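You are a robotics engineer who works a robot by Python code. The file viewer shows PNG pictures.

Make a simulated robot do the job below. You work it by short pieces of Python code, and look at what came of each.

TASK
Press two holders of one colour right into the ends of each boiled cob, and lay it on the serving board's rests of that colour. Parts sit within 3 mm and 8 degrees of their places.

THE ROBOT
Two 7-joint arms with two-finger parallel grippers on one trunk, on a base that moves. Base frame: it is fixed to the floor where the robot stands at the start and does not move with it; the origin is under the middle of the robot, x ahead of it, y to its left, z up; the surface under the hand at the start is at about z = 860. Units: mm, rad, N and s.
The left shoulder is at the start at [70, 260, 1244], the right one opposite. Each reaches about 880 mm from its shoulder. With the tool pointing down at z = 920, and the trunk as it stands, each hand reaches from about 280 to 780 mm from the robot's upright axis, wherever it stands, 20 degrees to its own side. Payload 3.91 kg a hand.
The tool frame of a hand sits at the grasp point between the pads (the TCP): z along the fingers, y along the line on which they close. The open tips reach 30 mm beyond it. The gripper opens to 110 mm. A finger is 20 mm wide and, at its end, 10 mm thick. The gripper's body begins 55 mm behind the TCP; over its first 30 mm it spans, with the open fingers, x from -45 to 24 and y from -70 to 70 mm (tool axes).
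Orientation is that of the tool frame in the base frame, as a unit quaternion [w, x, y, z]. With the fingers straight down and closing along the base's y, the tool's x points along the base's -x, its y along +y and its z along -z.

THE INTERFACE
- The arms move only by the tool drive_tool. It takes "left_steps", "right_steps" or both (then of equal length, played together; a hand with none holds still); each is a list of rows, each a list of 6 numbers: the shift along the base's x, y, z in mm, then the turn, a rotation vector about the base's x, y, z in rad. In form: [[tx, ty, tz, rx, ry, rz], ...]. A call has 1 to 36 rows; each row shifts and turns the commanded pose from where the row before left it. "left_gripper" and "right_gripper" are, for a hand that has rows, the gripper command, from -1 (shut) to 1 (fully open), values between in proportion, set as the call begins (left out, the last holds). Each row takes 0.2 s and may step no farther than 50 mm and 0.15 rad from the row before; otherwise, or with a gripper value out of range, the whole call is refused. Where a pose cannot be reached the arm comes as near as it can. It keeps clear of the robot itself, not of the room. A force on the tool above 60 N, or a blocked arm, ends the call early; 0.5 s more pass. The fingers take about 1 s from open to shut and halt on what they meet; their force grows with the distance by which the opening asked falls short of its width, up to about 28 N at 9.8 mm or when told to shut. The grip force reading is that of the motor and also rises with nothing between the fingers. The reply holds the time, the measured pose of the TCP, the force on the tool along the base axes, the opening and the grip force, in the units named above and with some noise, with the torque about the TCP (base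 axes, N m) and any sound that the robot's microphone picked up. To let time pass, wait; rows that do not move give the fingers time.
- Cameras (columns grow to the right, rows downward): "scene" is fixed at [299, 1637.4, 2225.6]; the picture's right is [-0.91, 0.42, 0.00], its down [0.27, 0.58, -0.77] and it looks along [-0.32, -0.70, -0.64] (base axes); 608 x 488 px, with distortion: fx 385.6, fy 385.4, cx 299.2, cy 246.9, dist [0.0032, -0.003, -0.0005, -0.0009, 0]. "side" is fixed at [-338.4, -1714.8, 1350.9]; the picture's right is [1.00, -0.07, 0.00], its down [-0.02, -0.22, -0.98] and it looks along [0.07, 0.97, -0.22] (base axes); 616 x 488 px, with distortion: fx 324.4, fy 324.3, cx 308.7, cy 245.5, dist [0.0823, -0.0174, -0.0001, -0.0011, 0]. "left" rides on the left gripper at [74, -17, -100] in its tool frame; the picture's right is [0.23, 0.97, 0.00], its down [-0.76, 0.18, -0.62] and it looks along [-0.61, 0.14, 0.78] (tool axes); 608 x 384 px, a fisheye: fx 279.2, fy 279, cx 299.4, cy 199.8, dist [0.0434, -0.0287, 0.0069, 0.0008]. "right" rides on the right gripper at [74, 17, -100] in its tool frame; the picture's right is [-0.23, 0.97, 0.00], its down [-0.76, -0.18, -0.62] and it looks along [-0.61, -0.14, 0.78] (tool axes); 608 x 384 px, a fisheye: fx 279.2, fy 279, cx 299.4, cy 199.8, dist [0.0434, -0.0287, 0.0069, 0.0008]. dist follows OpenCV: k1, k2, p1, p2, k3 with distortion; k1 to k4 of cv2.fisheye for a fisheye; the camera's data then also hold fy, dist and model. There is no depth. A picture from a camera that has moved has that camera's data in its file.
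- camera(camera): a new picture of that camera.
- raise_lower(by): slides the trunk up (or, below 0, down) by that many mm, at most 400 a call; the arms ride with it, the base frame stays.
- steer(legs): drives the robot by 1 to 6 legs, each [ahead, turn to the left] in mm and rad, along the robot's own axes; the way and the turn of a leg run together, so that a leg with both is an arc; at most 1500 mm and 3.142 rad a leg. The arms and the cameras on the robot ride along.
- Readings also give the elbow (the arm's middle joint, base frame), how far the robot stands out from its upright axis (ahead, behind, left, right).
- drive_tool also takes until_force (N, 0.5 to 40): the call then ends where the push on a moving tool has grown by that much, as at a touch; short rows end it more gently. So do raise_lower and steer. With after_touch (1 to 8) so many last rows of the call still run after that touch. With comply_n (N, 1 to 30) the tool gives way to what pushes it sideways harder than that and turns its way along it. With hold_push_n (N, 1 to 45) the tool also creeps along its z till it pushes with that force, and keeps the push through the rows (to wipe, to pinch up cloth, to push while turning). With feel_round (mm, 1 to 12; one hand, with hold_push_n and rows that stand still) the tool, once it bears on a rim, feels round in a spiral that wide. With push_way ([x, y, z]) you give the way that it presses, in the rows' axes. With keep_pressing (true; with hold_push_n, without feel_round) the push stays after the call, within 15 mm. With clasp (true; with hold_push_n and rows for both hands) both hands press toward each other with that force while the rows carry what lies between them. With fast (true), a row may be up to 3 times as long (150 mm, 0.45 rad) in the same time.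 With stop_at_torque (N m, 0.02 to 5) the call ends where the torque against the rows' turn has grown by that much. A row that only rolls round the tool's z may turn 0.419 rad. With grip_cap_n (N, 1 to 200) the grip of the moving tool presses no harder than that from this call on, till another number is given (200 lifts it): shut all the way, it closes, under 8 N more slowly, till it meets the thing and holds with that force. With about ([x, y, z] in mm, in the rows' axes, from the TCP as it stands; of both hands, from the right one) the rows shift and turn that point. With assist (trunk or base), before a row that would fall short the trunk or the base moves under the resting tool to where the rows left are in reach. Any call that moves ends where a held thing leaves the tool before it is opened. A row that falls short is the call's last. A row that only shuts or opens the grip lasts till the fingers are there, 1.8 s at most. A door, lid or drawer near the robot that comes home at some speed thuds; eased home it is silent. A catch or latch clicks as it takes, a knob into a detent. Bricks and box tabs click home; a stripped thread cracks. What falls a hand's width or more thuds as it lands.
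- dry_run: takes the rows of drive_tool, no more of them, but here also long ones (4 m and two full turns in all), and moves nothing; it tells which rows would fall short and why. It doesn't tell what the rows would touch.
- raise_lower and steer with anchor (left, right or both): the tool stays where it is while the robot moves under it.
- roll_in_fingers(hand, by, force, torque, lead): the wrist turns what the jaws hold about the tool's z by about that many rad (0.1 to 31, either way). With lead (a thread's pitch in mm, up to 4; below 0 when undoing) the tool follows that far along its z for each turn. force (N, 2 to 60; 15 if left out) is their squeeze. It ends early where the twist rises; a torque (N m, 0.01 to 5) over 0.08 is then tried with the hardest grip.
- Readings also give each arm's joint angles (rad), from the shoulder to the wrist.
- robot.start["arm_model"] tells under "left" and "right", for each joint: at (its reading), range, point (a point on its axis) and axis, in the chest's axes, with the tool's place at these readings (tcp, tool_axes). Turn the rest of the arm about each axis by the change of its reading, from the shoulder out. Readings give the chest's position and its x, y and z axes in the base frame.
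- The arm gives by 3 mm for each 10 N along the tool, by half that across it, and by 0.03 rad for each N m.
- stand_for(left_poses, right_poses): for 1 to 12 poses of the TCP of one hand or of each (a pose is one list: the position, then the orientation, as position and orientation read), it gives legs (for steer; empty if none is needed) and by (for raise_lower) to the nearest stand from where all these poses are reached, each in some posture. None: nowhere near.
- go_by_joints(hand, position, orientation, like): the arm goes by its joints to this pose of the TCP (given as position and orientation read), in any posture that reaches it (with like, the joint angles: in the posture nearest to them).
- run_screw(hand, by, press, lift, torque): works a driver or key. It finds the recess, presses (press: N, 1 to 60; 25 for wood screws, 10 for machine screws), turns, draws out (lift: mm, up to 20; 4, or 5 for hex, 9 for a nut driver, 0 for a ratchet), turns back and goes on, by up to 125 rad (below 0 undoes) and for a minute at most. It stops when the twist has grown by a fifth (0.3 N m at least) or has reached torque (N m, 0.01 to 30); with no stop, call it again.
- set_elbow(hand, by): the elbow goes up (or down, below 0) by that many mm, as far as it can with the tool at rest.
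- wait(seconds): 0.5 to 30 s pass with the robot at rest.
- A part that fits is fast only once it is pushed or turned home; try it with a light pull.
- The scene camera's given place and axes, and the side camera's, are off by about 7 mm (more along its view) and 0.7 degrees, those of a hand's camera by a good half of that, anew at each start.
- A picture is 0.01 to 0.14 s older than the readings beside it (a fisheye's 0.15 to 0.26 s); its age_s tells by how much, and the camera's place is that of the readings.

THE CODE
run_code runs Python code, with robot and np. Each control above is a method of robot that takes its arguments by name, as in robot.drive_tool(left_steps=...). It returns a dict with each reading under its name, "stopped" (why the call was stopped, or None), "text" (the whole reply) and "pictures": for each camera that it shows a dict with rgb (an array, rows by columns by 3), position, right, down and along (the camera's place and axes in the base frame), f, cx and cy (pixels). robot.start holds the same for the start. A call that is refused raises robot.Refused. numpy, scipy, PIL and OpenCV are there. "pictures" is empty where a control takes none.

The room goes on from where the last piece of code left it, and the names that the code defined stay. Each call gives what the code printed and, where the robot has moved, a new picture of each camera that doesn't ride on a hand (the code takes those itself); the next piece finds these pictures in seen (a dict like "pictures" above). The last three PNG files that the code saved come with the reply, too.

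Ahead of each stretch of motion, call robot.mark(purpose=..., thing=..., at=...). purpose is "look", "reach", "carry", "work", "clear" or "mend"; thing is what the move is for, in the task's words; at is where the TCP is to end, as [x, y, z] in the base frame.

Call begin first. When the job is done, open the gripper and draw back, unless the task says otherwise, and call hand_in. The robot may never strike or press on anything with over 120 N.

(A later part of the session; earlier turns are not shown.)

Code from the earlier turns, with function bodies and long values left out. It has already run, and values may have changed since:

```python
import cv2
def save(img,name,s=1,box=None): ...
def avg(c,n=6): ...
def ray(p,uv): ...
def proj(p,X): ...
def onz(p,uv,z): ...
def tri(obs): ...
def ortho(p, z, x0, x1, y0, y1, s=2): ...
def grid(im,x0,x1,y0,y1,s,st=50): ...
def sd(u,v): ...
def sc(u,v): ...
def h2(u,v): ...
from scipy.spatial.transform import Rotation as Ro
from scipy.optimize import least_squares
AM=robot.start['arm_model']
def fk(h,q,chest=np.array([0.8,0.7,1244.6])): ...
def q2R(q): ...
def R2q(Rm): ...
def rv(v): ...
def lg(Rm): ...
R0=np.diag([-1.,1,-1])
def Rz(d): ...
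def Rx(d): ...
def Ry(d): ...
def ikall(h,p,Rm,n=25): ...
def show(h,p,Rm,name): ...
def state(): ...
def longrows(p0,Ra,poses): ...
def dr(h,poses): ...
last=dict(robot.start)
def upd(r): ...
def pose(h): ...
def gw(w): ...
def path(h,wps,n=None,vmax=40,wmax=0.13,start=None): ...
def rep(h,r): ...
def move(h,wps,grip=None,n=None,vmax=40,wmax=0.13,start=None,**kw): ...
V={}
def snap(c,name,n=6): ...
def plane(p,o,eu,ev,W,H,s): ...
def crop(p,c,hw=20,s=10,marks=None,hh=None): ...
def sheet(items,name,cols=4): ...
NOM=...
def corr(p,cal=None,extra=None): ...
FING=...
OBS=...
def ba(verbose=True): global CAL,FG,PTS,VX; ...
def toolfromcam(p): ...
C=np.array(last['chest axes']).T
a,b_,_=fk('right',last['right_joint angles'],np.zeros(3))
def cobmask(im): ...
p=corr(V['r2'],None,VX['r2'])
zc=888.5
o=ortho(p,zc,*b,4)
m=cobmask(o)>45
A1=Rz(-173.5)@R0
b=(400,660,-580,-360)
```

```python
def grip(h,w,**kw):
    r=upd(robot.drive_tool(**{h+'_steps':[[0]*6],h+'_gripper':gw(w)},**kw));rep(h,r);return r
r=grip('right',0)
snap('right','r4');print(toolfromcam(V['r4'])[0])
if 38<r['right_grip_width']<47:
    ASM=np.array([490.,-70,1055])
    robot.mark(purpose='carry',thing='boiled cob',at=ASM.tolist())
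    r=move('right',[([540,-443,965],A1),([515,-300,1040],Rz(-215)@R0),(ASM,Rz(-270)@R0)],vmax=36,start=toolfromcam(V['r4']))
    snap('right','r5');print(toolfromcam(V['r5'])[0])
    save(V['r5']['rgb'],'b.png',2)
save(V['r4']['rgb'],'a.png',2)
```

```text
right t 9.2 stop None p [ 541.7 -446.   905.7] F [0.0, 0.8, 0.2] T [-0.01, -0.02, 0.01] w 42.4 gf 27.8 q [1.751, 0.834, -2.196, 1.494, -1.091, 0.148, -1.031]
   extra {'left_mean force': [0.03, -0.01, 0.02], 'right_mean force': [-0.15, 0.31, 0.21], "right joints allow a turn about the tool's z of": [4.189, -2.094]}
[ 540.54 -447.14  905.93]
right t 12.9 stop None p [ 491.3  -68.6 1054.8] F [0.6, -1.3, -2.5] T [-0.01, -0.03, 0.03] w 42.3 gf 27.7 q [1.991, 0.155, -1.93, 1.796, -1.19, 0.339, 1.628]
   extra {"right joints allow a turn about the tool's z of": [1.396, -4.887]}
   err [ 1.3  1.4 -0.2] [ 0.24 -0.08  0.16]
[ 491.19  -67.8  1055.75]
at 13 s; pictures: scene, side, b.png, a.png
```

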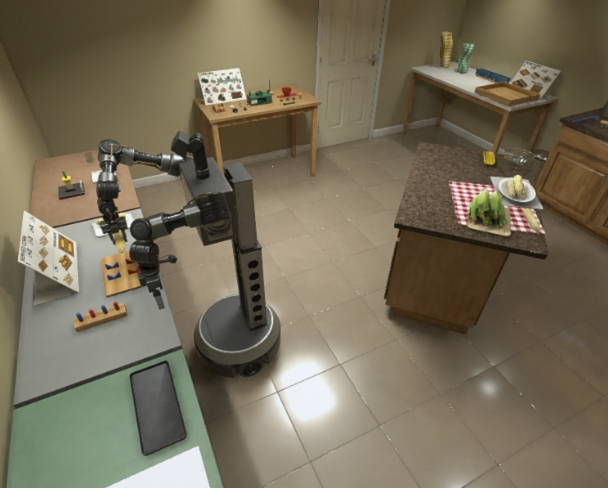

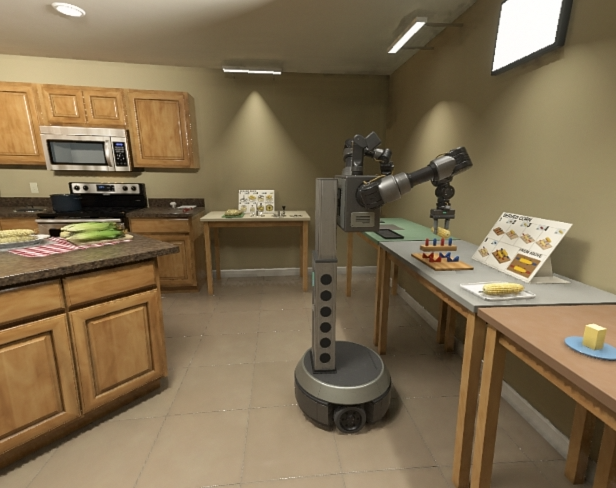

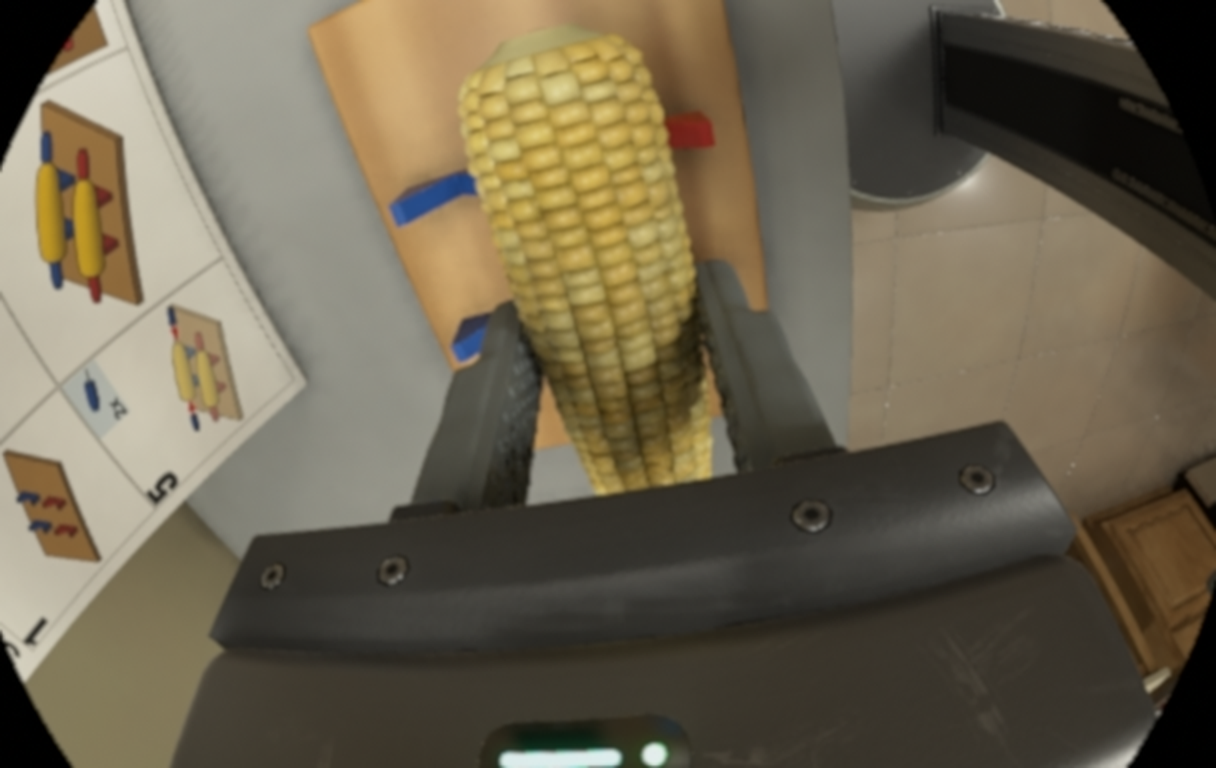

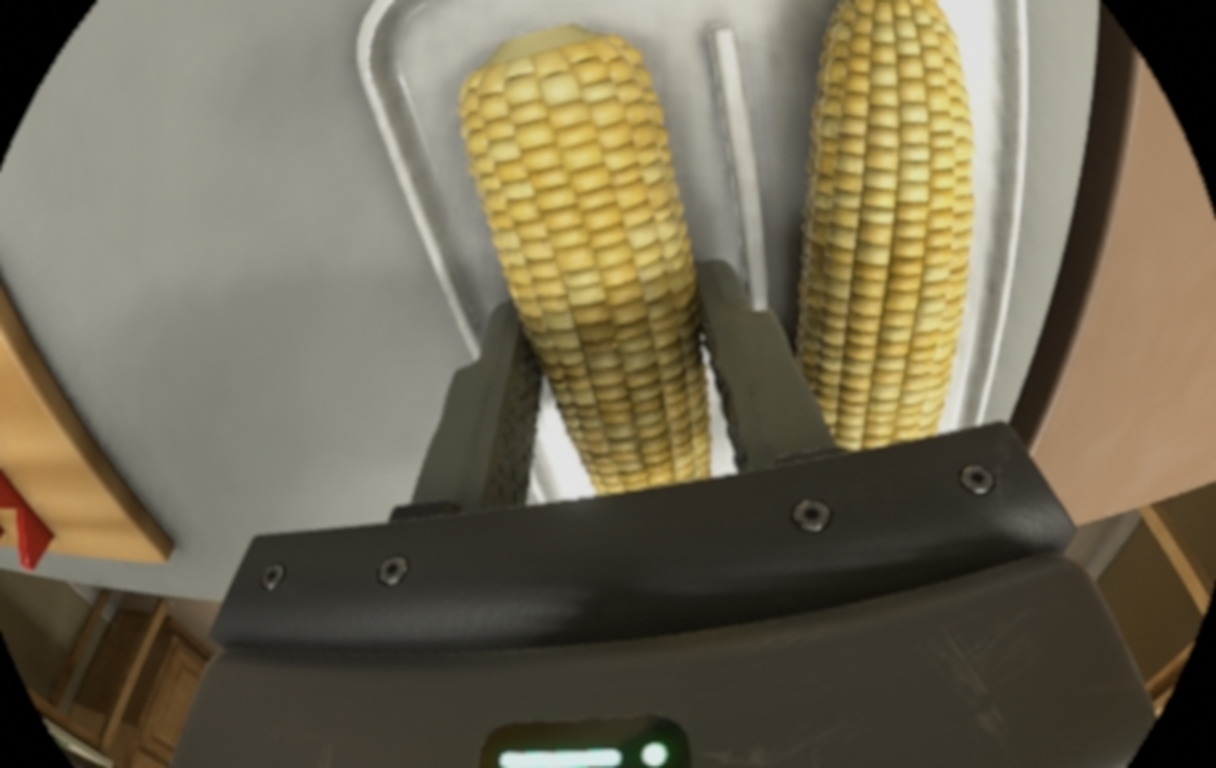

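```python
S,D,L,R=[corr(V[k]) for k in ['scene0','side0','left0','right0']]
for a,b_,c in [((631,675),(163,266),(554.5,181)),((560,698),(209,265),(547.5,202.5)),((487,722),(255,263),(540,222)),((410,744),(302,261),(533,239))]:
    print(tri([(S,sc(*a)),(D,sd(*b_)),(R,c)]))
print(tri([(L,(113,164)),(R,(554.5,181))]))
def ik(h,p,Rm,q0,wc=0.3):
    rg=np.array(AM[h]['range']);q0=np.clip(q0,rg[:,0]+1e-3,rg[:,1]-1e-3)
    def f(q):
        a,b,_=fk(h,q);return np.r_[a-p,300*lg(b@Rm.T),wc*((q-rg.mean(1))/(rg[:,1]-rg[:,0])*2)**5,0.1*(q-q0)]
    s=least_squares(f,q0,bounds=(rg[:,0],rg[:,1]),max_nfev=200);return s.x,np.linalg.norm(s.fun[:6])
q0=np.array(last['left_joint angles'])
for z in [1040,920]:
  for qi in [[1.9,0.5,-2.0,1.6,-1.2,0.3,2.6],[1.7,1.0,-2.0,1.6,-1.3,0.3,2.6]]:
    q,e=ik('left',np.array([565,240,z]),R0,np.array(qi));print(z,q,e,fk('left',q)[2][3])
qL,_=ik('left',np.array([560,243,1040]),R0,np.array([1.9,0.5,-2.0,1.6,-1.2,0.3,2.6]))
for t in np.linspace(0,1,9):
    a,b_,pts=fk('left',q0+(qL-q0)*t);print(a,b_[:,2],pts[3])
```

```text
(array([568.6 , 240.2 , 931.37]), [array([-0.1,  0.1]), array([-0.3, -0. ]), array([-0.6,  0.7])])
(array([618.34, 242.52, 931.26]), [array([-0.2,  0.1]), array([-0.4, -0.1]), array([-0.8,  0.7])])
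(array([668.56, 244.67, 931.37]), [array([-0.3,  0. ]), array([-0.4,  0. ]), array([-0.5,  0.6])])
(array([718.93, 246.03, 932.21]), [array([-0.1,  0.1]), array([-0.5,  0.1]), array([-0.7,  1.1])])
(array([567.31, 240.21, 932.91]), [array([ 0.2, -0.7]), array([0.1, 0.7])])
1040 [ 1.98  0.46 -2.1   1.63 -1.21  0.34  2.71] 0.00033518672880795573 [ 399.49  403.08 1369.82]
1040 [ 1.97  0.46 -2.09  1.63 -1.22  0.34  2.71] 0.0003398611043390313 [ 399.67  403.5  1368.87]
920 [ 1.69  0.47 -2.02  1.55 -1.18  0.11  2.65] 0.00030386127268261975 [ 420.32  405.86 1271.57]
920 [ 1.68  0.47 -2.01  1.55 -1.19  0.11  2.65] 0.0003099383581776962 [ 420.22  406.31 1270.36]
[ 368.78  520.59 1191.17] [-0. -0. -1.] [ 121.91  538.97 1497.75]
[ 341.43  559.96 1141.52] [ 0.09 -0.19 -0.98] [  68.72  594.14 1426.13]
[ 341.81  552.04 1072.18] [ 0.15 -0.38 -0.91] [  57.19  628.3  1338.45]
[ 370.22  502.33 1010.06] [ 0.13 -0.54 -0.83] [  89.47  639.62 1257.36]
[412.64 426.14 972.36] [ 0.05 -0.63 -0.77] [ 156.41  628.16 1203.4 ]
[453.52 344.58 961.08] [-0.06 -0.63 -0.77] [ 240.38  595.73 1189.7 ]
[487.24 278.66 969.11] [-0.14 -0.52 -0.84] [ 320.25  545.51 1219.14]
[519.94 243.32 992.6 ] [-0.13 -0.3  -0.94] [ 376.8   481.52 1284.38]
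[ 560.  243. 1040.] [-0. -0. -1.] [ 397.03  408.09 1370.47]
at 13 s; pictures: none, as the robot has not moved
```

```python
robot.mark(purpose='reach',thing='red holder',at=[568,240,935])
r=upd(robot.go_by_joints(hand='left',position=[566,240,1025],orientation=[0,0,1,0],like=qL.tolist()));rep('left',r)
print(r['text'])
snap('left','l1');print(toolfromcam(V['l1']))
save(V['l1']['rgb'],'a.png',2)
```

```text
left t 17.3 stop None p [ 565.5  240.9 1024.9] F [-0.3, 1.0, 0.4] T [-0.01, 0.03, 0.0] w 110.0 gf 0.0 q [1.923, 0.469, -2.051, 1.614, -1.239, 0.302, 2.691]
t: 17.3
left_position: [565.5, 240.9, 1024.9]
left_orientation: [0.0, 0.001, 1.0, -0.002]
left_ft_force: [-0.3, 1.0, 0.4]
left_torque: [-0.01, 0.03, 0.0]
left_grip_width: 110.0
left_grasp_force: 0.0
left_joint angles: [1.923, 0.469, -2.051, 1.614, -1.239, 0.302, 2.691]
left_elbow: [401.8, 406.1, 1351.8]
right_position: [491.1, -68.5, 1055.0]
right_orientation: [-0.003, 0.709, -0.706, -0.001]
right_ft_force: [0.5, -0.7, -2.3]
right_torque: [-0.01, 0.0, -0.02]
right_grip_width: 42.3
right_grasp_force: 28.0
right_joint angles: [1.991, 0.159, -1.93, 1.799, -1.189, 0.337, 1.628]
right_elbow: [421.3, -293.5, 1389.6]
trunk travel left (down, up): [-754.0, 186.0]
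robot x, y, heading: [-1.0, 0.9, -0.001]
stands out: [618.0, 284.0, 487.0, 356.0]
chest position: [0.2, -0.2, 1243.6]
chest axes: [[1.0, 0.0, -0.0003], [0.0, 1.0, -0.0002], [0.0003, 0.0002, 1.0]]
(array([ 567.81,  241.06, 1026.48]), array([[-1., -0., -0.],
       [-0.,  1., -0.],
       [ 0., -0., -1.]]))
at 17 s; pictures: scene, side, a.png
```

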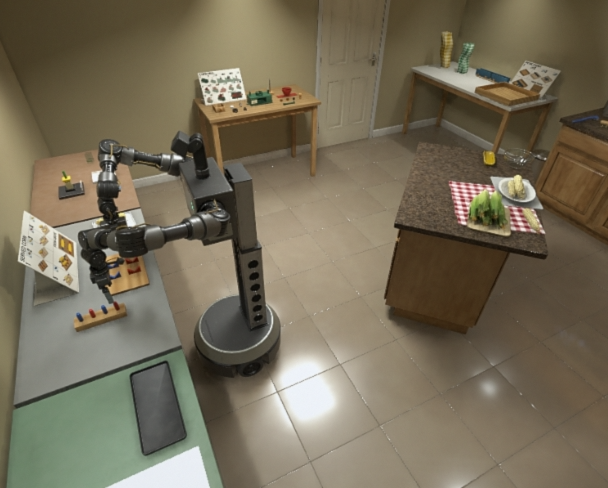

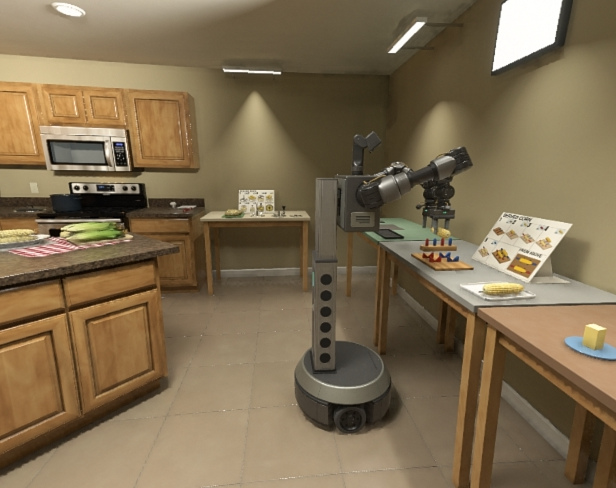

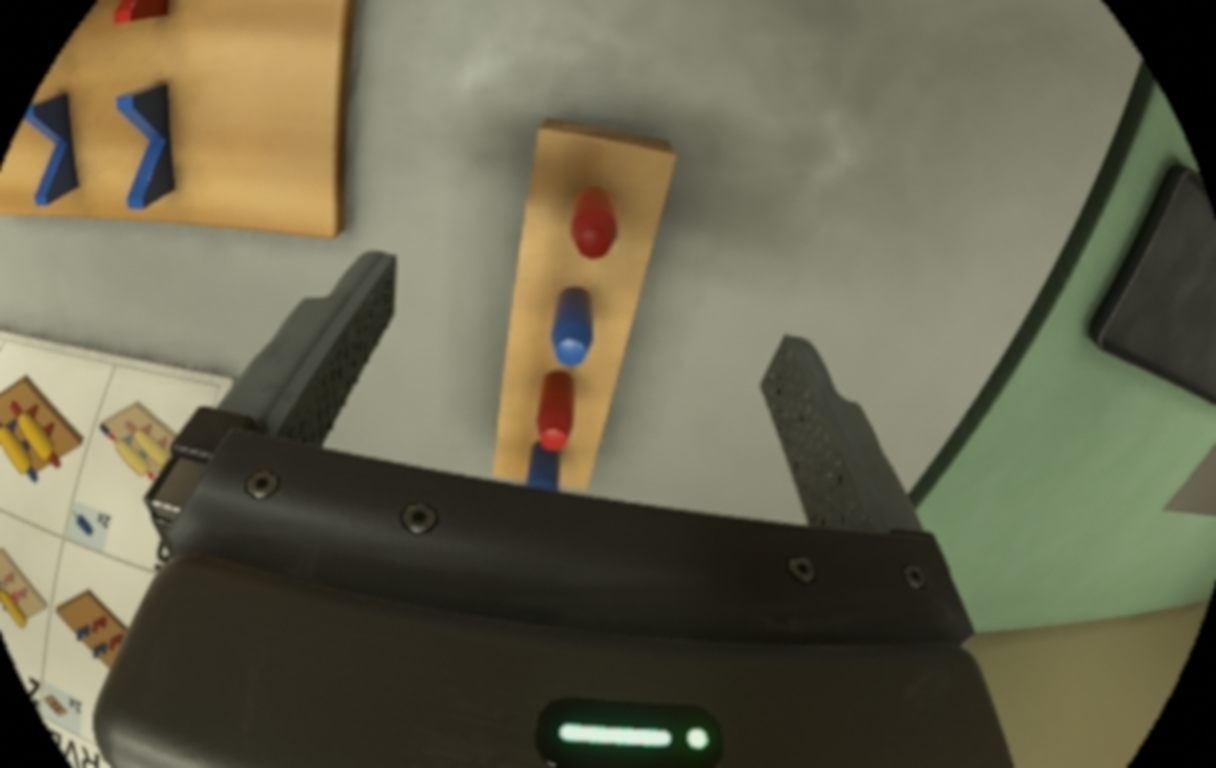

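```python
save(crop(V['l1'],(320,150),90,6,hh=100),'a.png')
save(crop(V['l1'],(105,100),105,6,hh=100),'b.png')
save(crop(V['r5'],(260,105),120,5,hh=105),'c.png')
B0=Rx(-90)@R0
p,Ra=pose('left')
r=robot.dry_run(left_steps=longrows(p,Ra,[([568,240,925],R0),([568,240,1000],R0),([491,130,1038],B0),([491,40,1038],B0),([491,130,1038],B0),([668,244,1010],R0),([668,244,925],R0),([668,244,1010],R0),([491,130,1038],B0),([719,246,1010],R0),([719,246,925],R0),([719,246,1010],R0),([491,130,1038],B0),([491,30,1038],B0)]));print(r['text'])
```

```text
left hand would fall short: row 10, 11, 12 (row 10: joint 3 at its end (1 is at the shoulder); short by 7.0 mm and 0.035 rad; another posture of the arm reaches the last pose; with assist the robot looks for a place from which the rows are in reach)
at 17 s; pictures: scene, side, a.png, b.png, c.png
```

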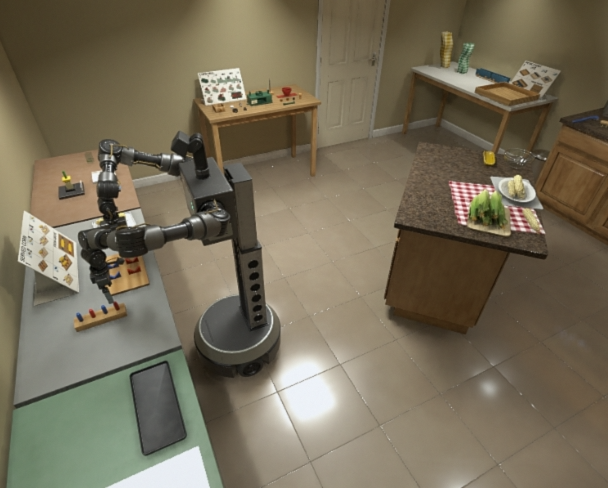

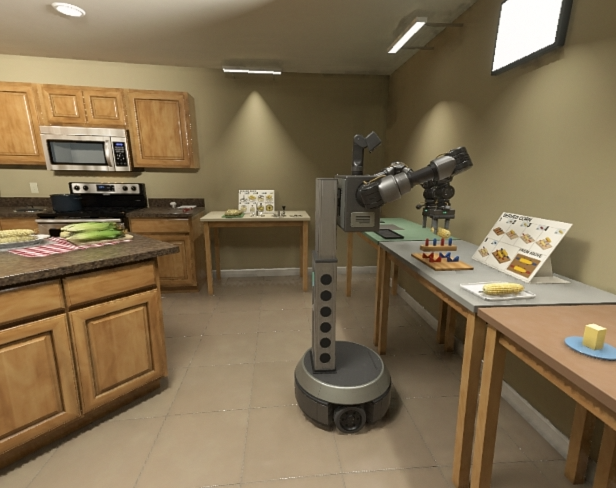

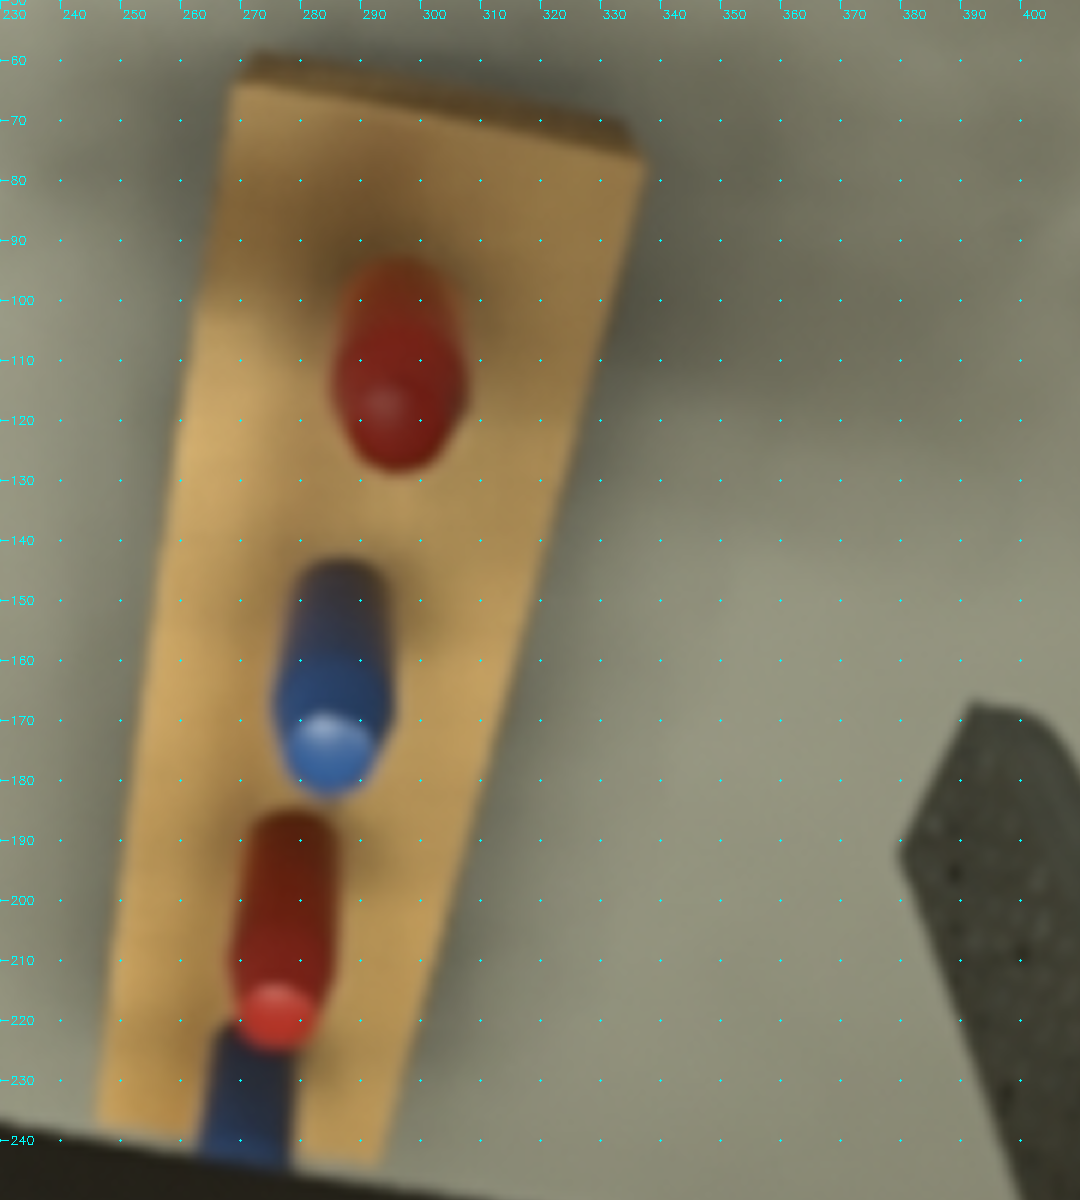

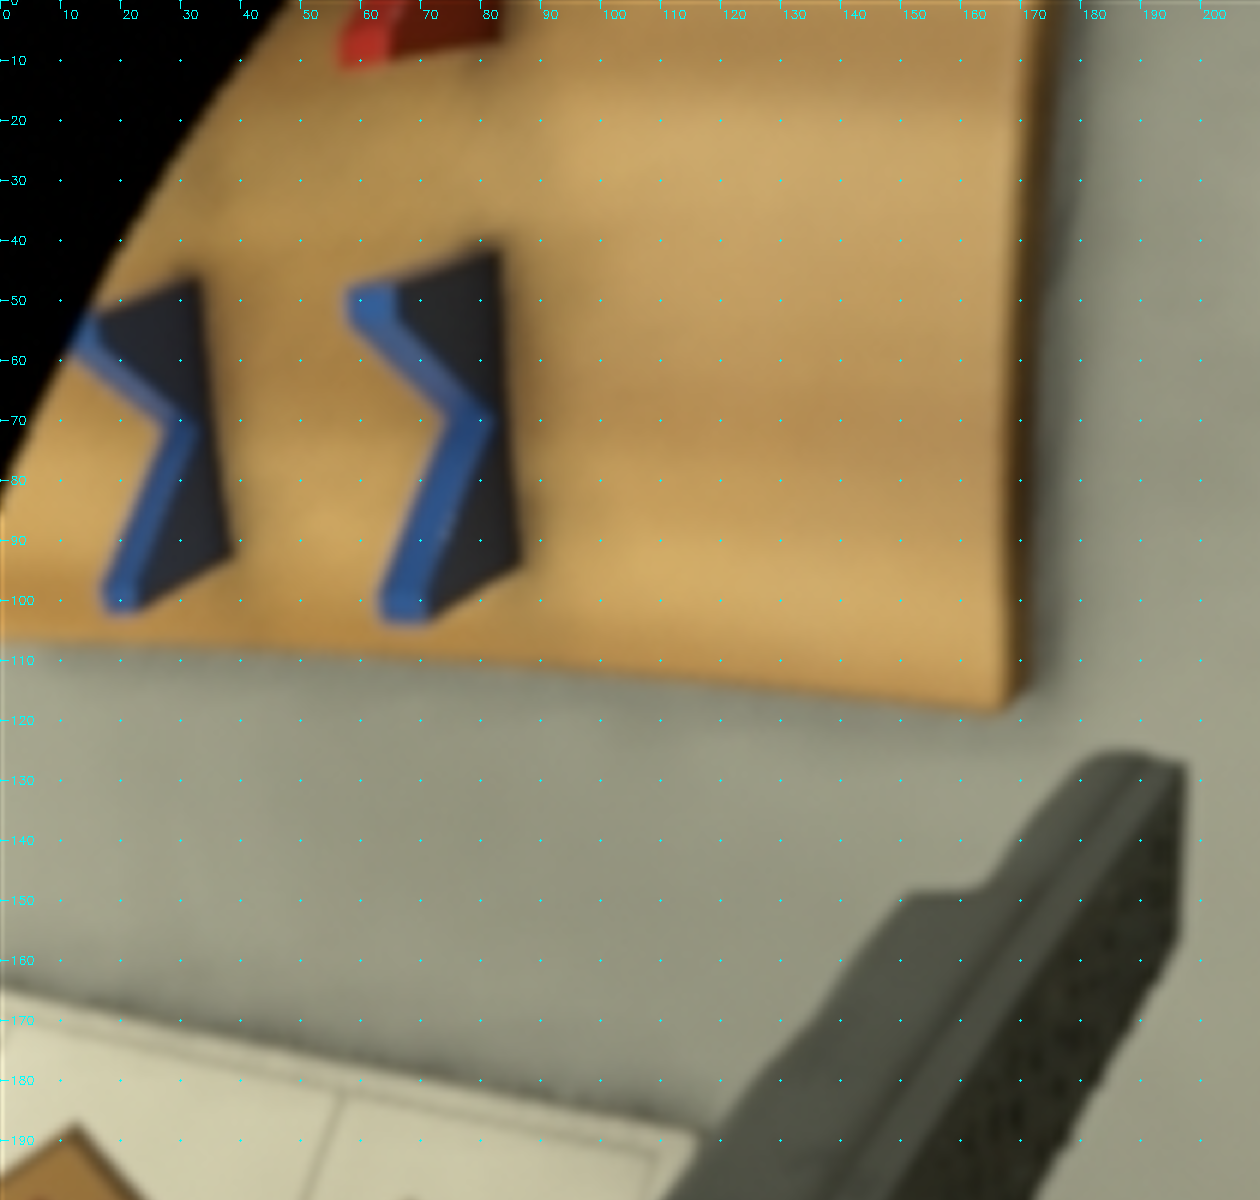

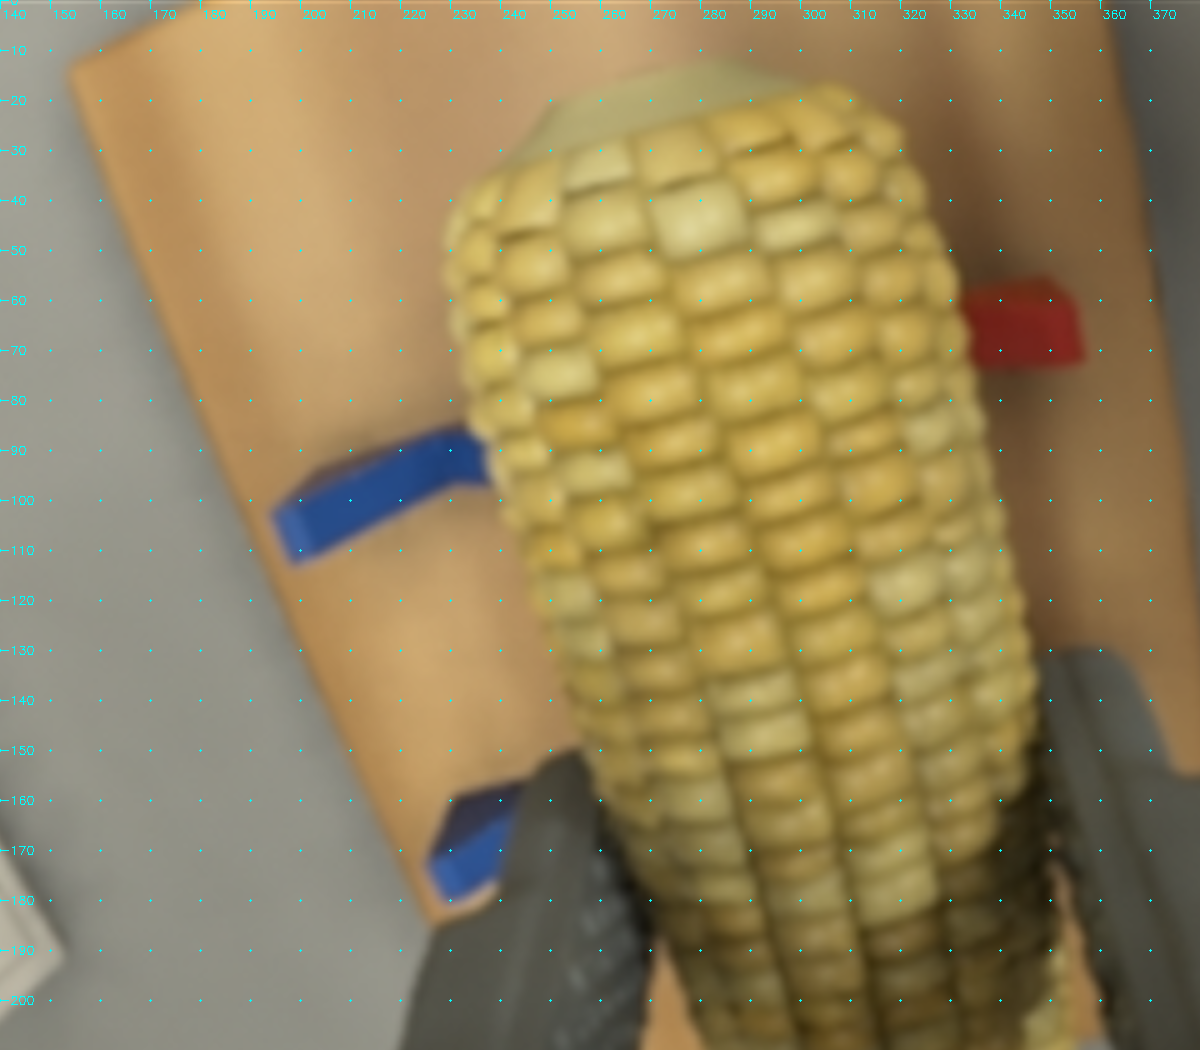

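```python
def add(v,d):
    for n,uv in d.items(): OBS.setdefault(n,{})[v]=uv
add('l1',{'bFL':(167.3,119.2),'kNR':(268.6,64),'kNL':(338,77),'uLN+b':(83.3,41),'uLF+b':(87.2,94.3),'uRN+b':(33.3,45.5),'uRF+b':(39.2,92.3),'uLF-t':(63,104),'uLF+t':(71.5,104.3),'uRF-t':(17,102.5),'uRF+t':(23,102.5),'rLF+b':(83.8,6.8),'h1':(296.3,121.3),'h2':(285,176),'h3':(276,219.6),'cBL':(117,189)})
add('r5',{'bFR':(153.7,13.7),'bFL':(226.5,185.7),'cBL':(153,191.5),'uRF-t':(194,103),'uRF+t':(198.5,113.5),'uLF-t':(225,172.5),'uLF+t':(229.3,181),'rRN-t':(354.5,60),'rRN+t':(357.3,72.5),'rR':(349,55.3)})
add('right0',{'uRF-t':(380.8,218.3),'uRF+t':(387.7,217),'uLF-t':(430.3,208),'uLF+t':(436.7,206.8),'rRN-t':(372.3,129.8),'rRN+t':(380.7,128.7),'h1':(555.3,181.3),'h2':(548.2,203),'h3':(540.8,222.3),'h4':(533.5,239.5)})
add('left0',{'uLN+b':(40.7,122.1),'uLF+b':(47.4,145.9),'uRN+b':(18.2,120.4),'uRF+b':(24.9,143.4),'rLF+b':(38.4,106.7),'h1':(112.7,164.5)})
add('side0',{'h1':sd(163,262),'h2':sd(209,261),'h3':sd(255,259),'h4':sd(302,257)})
add('scene0',{'h1':sc(630,672),'h2':sc(559,695),'h3':sc(486,719),'h4':sc(409,741)})
FING['left'].append(((1,55),(392,166.3)));FING['left'][2]=((-1,55),(379.3,192.5))
def usepose(w):
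    for k,p in V.items():
        if p['cam'] in NOM:
            if 'orig' not in p: p['orig']={a:p[a] for a in ['position','right','down','along','cam']}
            t,Rm=p['L' if p['cam']=='left' else 'R'];n=NOM[p['cam']]
            p['position']=(1-w)*p['orig']['position']+w*(t+Rm@n['position'])
            for a in ['right','down','along']: p[a]=(1-w)*p['orig'][a]+w*(Rm@n[a])
for w in [1,0]:
    usepose(w);print('=== w',w);ba(verbose=(w==0));print({k:PTS[k] for k in ['h1','h2','h3','h4']})
```

```text
=== w 1
{'left': array([ 1.64,  0.56, -4.1 ,  3.36,  3.59, -1.26]), 'right': array([ -3.95,   2.06,   2.15,   1.12,   1.16, -10.52]), 'scene': array([ 1.91,  2.75, -4.9 , -1.61, -2.55,  1.03]), 'side': array([ 0.94,  1.17, -4.51, -4.41,  6.45,  1.26])} [ 9.47 30.1   0.21] sd [0.47 0.7  1.   3.55 2.58 1.67 0.37 0.57 1.02 2.63 2.07 1.54]
{'l1': array([-0.08,  0.17, -0.22, -0.21, -1.12, -0.94]), 'left0': array([ 0.15, -0.1 ,  0.22,  0.28,  1.38,  0.53]), 'r1': array([-0.47,  0.27,  0.09, -0.76, -1.24, -0.36]), 'r2': array([-0.34, -0.32,  1.67,  0.83,  4.03, -4.26]), 'r5': array([-0.73,  0.2 , -0.44,  0.04, -1.69,  0.31]), 'right0': array([-0.05,  0.4 , -0.19, -0.49, -0.93,  1.57])}
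{'h1': array([567.92, 240.94, 932.45]), 'h2': array([618.03, 242.79, 932.57]), 'h3': array([668.17, 244.27, 932.9 ]), 'h4': array([718.17, 246.45, 932.26])}
=== w 0
right [[0.1, -0.2], [-0.4, -0.1], [0.4, -0.4], [-0.1, 0.0], [0.2, -0.4], [0.5, 0.8], [-0.2, 0.2]]
left [[0.0, 0.3], [-0.1, -0.1], [0.2, -0.3], [-0.2, 0.4]]
bNR [ 424.82 -189.2   871.45] {'right0': [0.2, 0.0], 'r2': [0.3, -0.0], 'side0': [0.3, -0.8]}
bNL [419.18 110.87 871.96] {'right0': [0.1, 0.1], 'r2': [1.5, 0.6], 'left0': [0.3, 1.1], 'side0': [-0.2, 0.2]}
bFR [ 623.54 -184.68  869.89] {'right0': [0.4, -1.1], 'r2': [-0.5, -0.1], 'left0': [-0.1, -0.1], 'side0': [0.0, 0.3], 'scene0': [-0.1, 0.4], 'r5': [-0.3, -0.6]}
bFL [647.4   77.23 812.38] {'left0': [3.9, -4.3], 'scene0': [-3.6, 5.1], 'l1': [-7.3, 0.1], 'r5': [0.2, 0.6]}
rR [444.52 -86.74 872.91] {'right0': [-0.0, 0.2], 'r2': [0.4, 0.1], 'r5': [-0.0, 0.2]}
rL [443.18  -1.6  872.39] {'right0': [0.3, 0.4], 'r2': [0.7, 0.1]}
uR [541.08 -84.38 872.75] {'right0': [-0.1, -0.1], 'r2': [-0.1, -0.0]}
tip1 [ 450.32 -457.4   887.61] {'right0': [-1.9, 0.1], 'r1': [-0.1, 0.4], 'r2': [-0.9, -0.6], 'scene0': [0.5, -1.1], 'side0': [-0.3, 0.4]}
kNR [540.18 210.23 888.14] {'right0': [-0.2, 0.2], 'left0': [-0.4, -0.6], 'l1': [0.2, 0.2]}
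kNL [537.56 270.55 887.94] {'right0': [-0.2, -0.4], 'left0': [-0.3, 0.3], 'l1': [0.1, 0.1]}
cBR [ 743.74 -394.87  861.33] {'r1': [-0.2, -0.1], 'scene0': [-0.3, -0.5], 'side0': [0.2, -0.1]}
cBL [735.44  27.74 862.91] {'left0': [-0.1, 0.5], 'scene0': [0.7, 0.3], 'side0': [-0.0, -1.0], 'l1': [0.1, 0.3], 'r5': [0.2, -0.5]}
cTL [ 885.68   29.98 1124.42] {'left0': [-0.0, 0.1], 'scene0': [0.2, 0.0], 'side0': [0.1, 0.1]}
uLN+b [536.67  11.58 876.58] {'l1': [-0.1, -0.1], 'left0': [0.2, 0.1]}
uLF+b [599.62   6.97 868.95] {'l1': [-0.0, -0.0], 'left0': [0.1, 0.0]}
uRN+b [538.89 -72.87 875.79] {'l1': [-0.1, -0.0], 'left0': [0.3, 0.0]}
uRF+b [597.9  -70.18 875.97] {'l1': [0.1, 0.0], 'left0': [-0.2, -0.0]}
uLF-t [597.24   0.44 904.95] {'l1': [0.0, -0.1], 'r5': [-0.0, 0.1], 'right0': [-0.1, 0.1]}
uLF+t [597.14  12.57 904.31] {'l1': [-0.1, -0.1], 'r5': [-0.3, 0.0], 'right0': [0.2, -0.3]}
uRF-t [599.2  -83.62 905.07] {'l1': [-0.0, -0.2], 'r5': [-0.2, -0.1], 'right0': [0.3, -0.1]}
uRF+t [599.21 -71.86 904.49] {'l1': [-0.1, -0.1], 'r5': [-0.3, -0.1], 'right0': [0.4, -0.3]}
rLF+b [500.61  12.19 877.02] {'l1': [0.2, 0.1], 'left0': [-0.4, -0.1]}
h1 [568.76 241.24 934.01] {'l1': [-0.0, -0.2], 'right0': [-0.0, 0.2], 'left0': [0.2, 0.3], 'side0': [-0.0, 0.1], 'scene0': [0.2, -0.2]}
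h2 [618.86 243.1  934.3 ] {'l1': [0.1, -0.1], 'right0': [-0.2, 0.3], 'side0': [0.0, -0.0], 'scene0': [-0.0, -0.2]}
h3 [668.97 244.6  934.66] {'l1': [0.2, -0.3], 'right0': [-0.1, 0.6], 'side0': [0.0, 0.1], 'scene0': [-0.2, -0.4]}
rRN-t [443.8  -87.09 901.55] {'r5': [0.0, 0.3], 'right0': [-0.4, 0.0]}
rRN+t [443.26 -75.82 903.64] {'r5': [0.0, 0.0], 'right0': [-0.1, 0.0]}
h4 [718.96 246.78 934.07] {'right0': [0.0, 0.3], 'side0': [-0.2, 0.3], 'scene0': [0.3, 0.1]}
{'left': array([ 1.6 ,  0.49, -4.91,  2.41,  3.75, -0.1 ]), 'right': array([-3.73,  2.11,  1.3 ,  0.76, -0.55, -9.54]), 'scene': array([ 1.53,  2.48, -5.99, -2.13, -2.53,  2.62]), 'side': array([ 0.35,  1.06, -3.59, -3.82,  7.17,  0.82])} [ 9.53 30.14  0.48] sd [0.49 0.7  1.01 3.59 2.68 1.66 0.36 0.58 1.03 2.69 2.03 1.66]
{'l1': array([ 0.18, -0.62, -0.58,  0.87, -1.23,  0.05]), 'left0': array([ 0.15,  0.12,  0.32, -0.36,  1.83,  0.06]), 'r1': array([-0.28,  0.25,  0.06, -0.71, -0.74, -0.32]), 'r2': array([-0.31, -0.21,  1.01,  0.77,  3.45, -6.83]), 'r5': array([-1.16,  0.06, -0.51,  0.26, -2.17,  0.36]), 'right0': array([ 0.08,  0.51, -0.05, -0.7 , -1.03,  2.96])}
{'h1': array([568.76, 241.24, 934.01]), 'h2': array([618.86, 243.1 , 934.3 ]), 'h3': array([668.97, 244.6 , 934.66]), 'h4': array([718.96, 246.78, 934.07])}
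at 17 s; pictures: none, as the robot has not moved
```

```python
del OBS['bFL']['r5']
usepose(0.5);ba(False);print({k:PTS[k] for k in ['h1','h2','h3','h4','kNR','kNL']})
_snap=snap
def snap(c,name,n=6):
    p=_snap(c,name,n);usepose(0.5);return p
H1=np.array([568.4,241.1,928])
robot.mark(purpose='reach',thing='red holder',at=H1.tolist())
r=move('left',[([568.2,241,975],R0),(H1,R0)],grip=34,vmax=22,start=toolfromcam(V['l1']))
snap('left','l2');print(toolfromcam(V['l2']['orig'])[0])
def ring(c,ax,r,n=24):
    ax=np.array(ax,float);ax/=np.linalg.norm(ax);a=np.cross(ax,[.3,.5,.8]);a/=np.linalg.norm(a);b=np.cross(ax,a)
    t=np.linspace(0,2*np.pi,n,endpoint=False)[:,None];return np.array(c)+r*(np.cos(t)*a+np.sin(t)*b)
def TC(h,v=None):
    p=corr(NOM[h])
    if v: p['rgb']=V[v]['rgb']
    return p
mk=proj(TC('left'),np.vstack([ring([0,0,40],[0,0,1],8),ring([0,0,-5],[0,0,1],5.5),ring([0,0,7],[0,0,1],9)]))
save(crop(V['l2'],(290,190),70,7,marks=mk),'b.png')
save(V['l2']['rgb'],'a.png',2)
```

```text
{'left': array([ 1.47,  0.28, -4.38,  1.43,  4.5 , -0.54]), 'right': array([-3.91,  2.26,  1.86,  2.13,  0.68, -9.7 ]), 'scene': array([ 0.35,  3.01, -6.36, -0.31, -1.78, -0.03]), 'side': array([ 0.51,  1.58, -4.27, -4.02,  6.77,  0.52])} [ 9.49 30.11  0.3 ] sd [0.47 0.7  1.   3.6  2.53 1.67 0.36 0.58 1.02 2.65 2.04 1.6 ]
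{'l1': array([ 0.21, -0.22, -0.29,  0.51, -0.48, -0.23]), 'left0': array([ 0.04, -0.04,  0.25, -0.25,  0.92,  0.16]), 'r1': array([-0.4 ,  0.31,  0.08, -0.84, -1.08, -0.3 ]), 'r2': array([-0.33, -0.25,  1.26,  0.74,  3.53, -5.82]), 'r5': array([-1.04,  0.2 , -0.37,  0.32, -2.41,  0.43]), 'right0': array([-0.1 ,  0.55, -0.19, -0.73, -0.77,  2.28])}
{'h1': array([568.25, 241.38, 933.6 ]), 'h2': array([618.31, 243.28, 933.63]), 'h3': array([668.43, 244.79, 933.92]), 'h4': array([718.08, 246.35, 933.47]), 'kNR': array([539.89, 210.5 , 887.56]), 'kNL': array([537.23, 270.64, 887.59])}
left t 19.0 stop None p [567.9 240.4 926.8] F [0.1, -0.1, 0.5] T [0.0, 0.03, -0.02] w 34.4 gf 0.2 q [1.744, 0.443, -2.103, 1.552, -1.121, 0.164, 2.674]
   extra {"left joints allow a turn about the tool's z of": [5.76, -0.349]}
   err [-0.5 -0.7 -1.2] [0.23 0.11 0.  ]
[568.38 239.22 927.38]
at 19 s; pictures: scene, side, b.png, a.png
```

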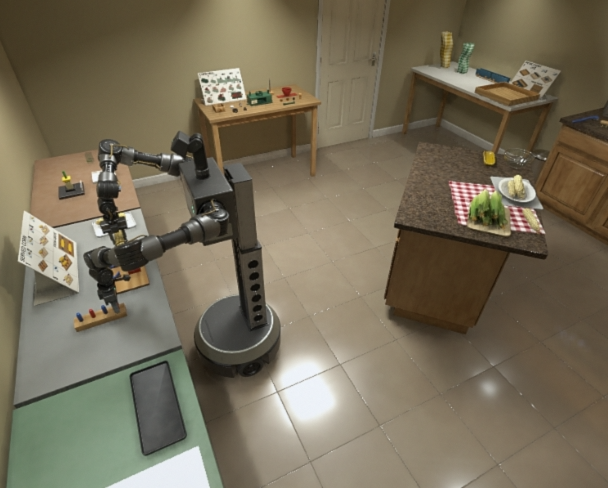

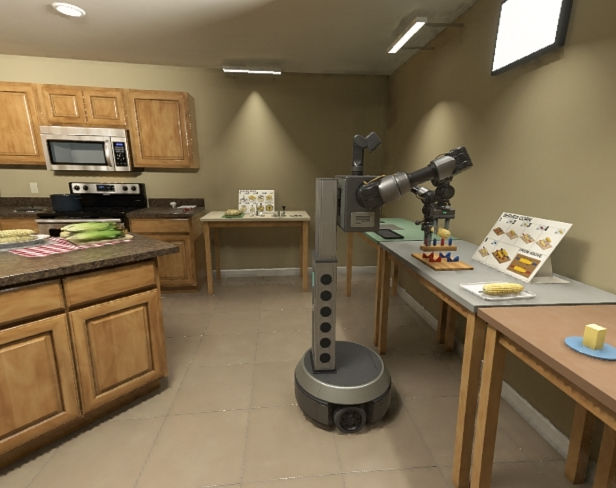

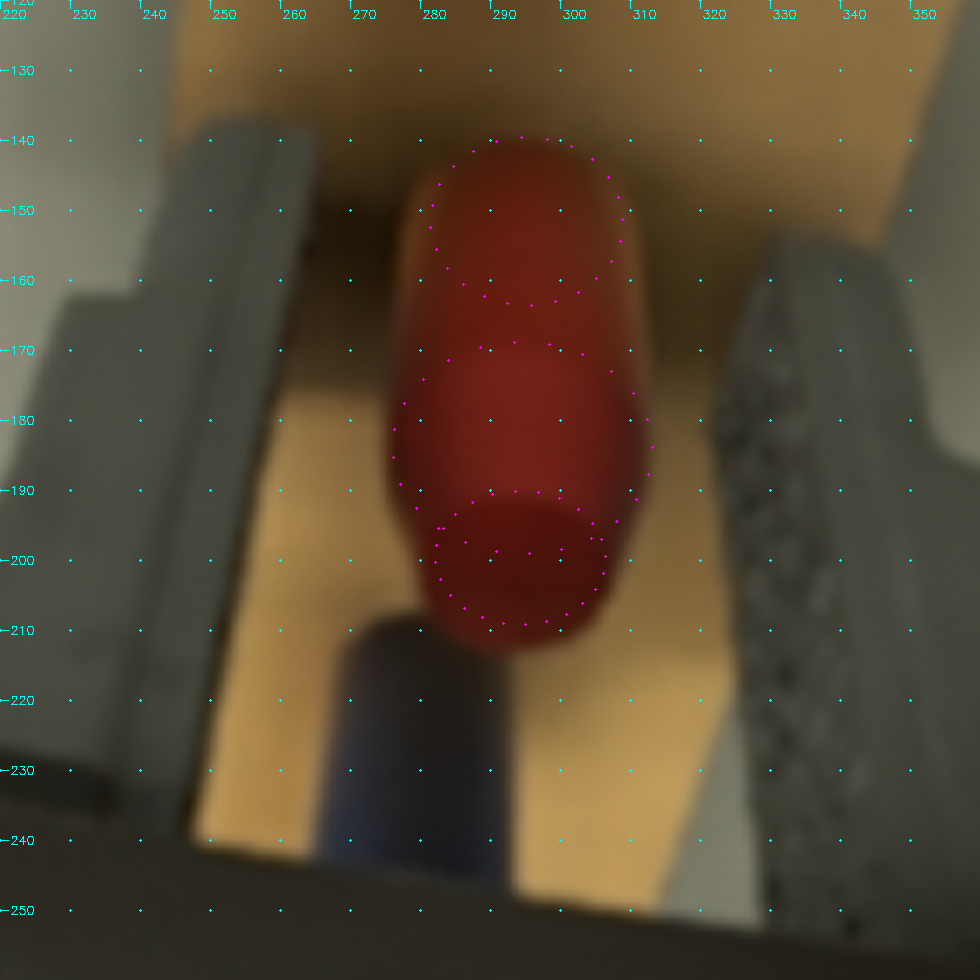

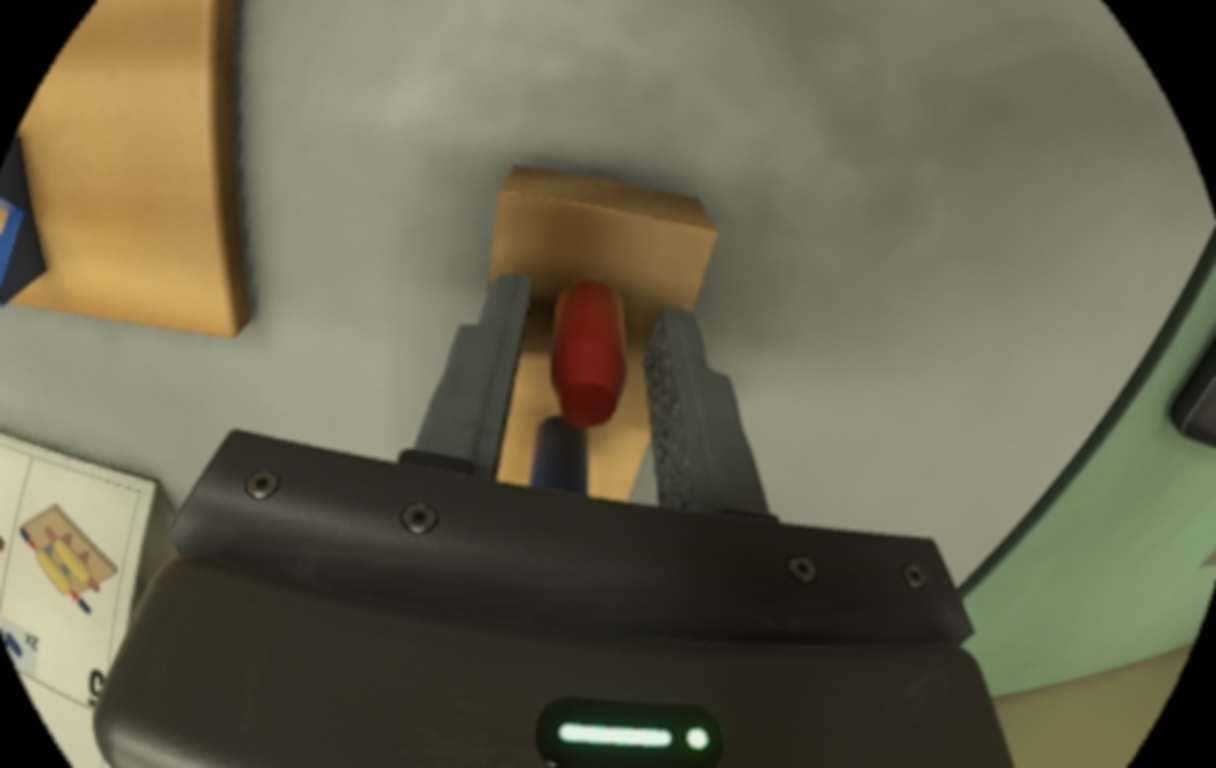

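```python
r=grip('left',0)
snap('left','l3')
def est(h):
    p=dict(robot.camera(camera=h)['pictures'][h],cam=h);a,Ra=toolfromcam(p);b,Rb=pose(h)
    return (a+b)/2,rv(lg(Rb@Ra.T)/2)@Ra
if 14<r['left_grip_width']<20:
    T=np.array([491,122,1038.])
    robot.mark(purpose='carry',thing='red holder',at=T.tolist())
    p,Ra=est('left')
    r=move('left',[(p+[0,0,20],Ra),(p+[0,0,48],Ra),([520,185,1025],Rx(-50)@R0),(T,B0)],vmax=25,start=(p,Ra))
    snap('left','l4');snap('right','r6');print(est('left'),est('right'))
    save(V['l4']['rgb'],'a.png',2)
    mk=proj(TC('left'),[[0,0,z] for z in range(40,111,10)])
    save(crop(V['l4'],(295,140),70,8,marks=mk,hh=80),'b.png')
```

```text
left t 19.8 stop None p [568.3 240.2 927.3] F [0.5, 1.0, 0.5] T [-0.01, 0.0, 0.01] w 17.5 gf 27.4 q [1.744, 0.443, -2.101, 1.55, -1.122, 0.166, 2.674]
   extra {'left_mean force': [0.22, -0.11, 0.05], 'right_mean force': [-0.19, -0.01, -1.91], "left joints allow a turn about the tool's z of": [5.76, -0.349]}
left t 23.4 stop None p [ 489.9  123.8 1037.6] F [0.0, 1.5, -0.6] T [0.01, 0.02, 0.01] w 17.5 gf 27.8 q [1.129, 0.915, -1.597, 1.838, 0.023, 0.641, 2.697]
   extra {"left joints allow a turn about the tool's z of": [5.934, -0.349]}
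   err [-1.1  1.8 -0.4] [-0.    0.24  0.41]
(array([ 490.33,  123.2 , 1038.47]), array([[-1.  , -0.  ,  0.01],
       [-0.01,  0.  , -1.  ],
       [ 0.  , -1.  , -0.  ]])) (array([ 490.72,  -68.36, 1055.53]), array([[ 0.  , -1.  ,  0.  ],
       [-1.  , -0.  ,  0.01],
       [-0.01, -0.  , -1.  ]]))
at 23 s; pictures: scene, side, a.png, b.png
```

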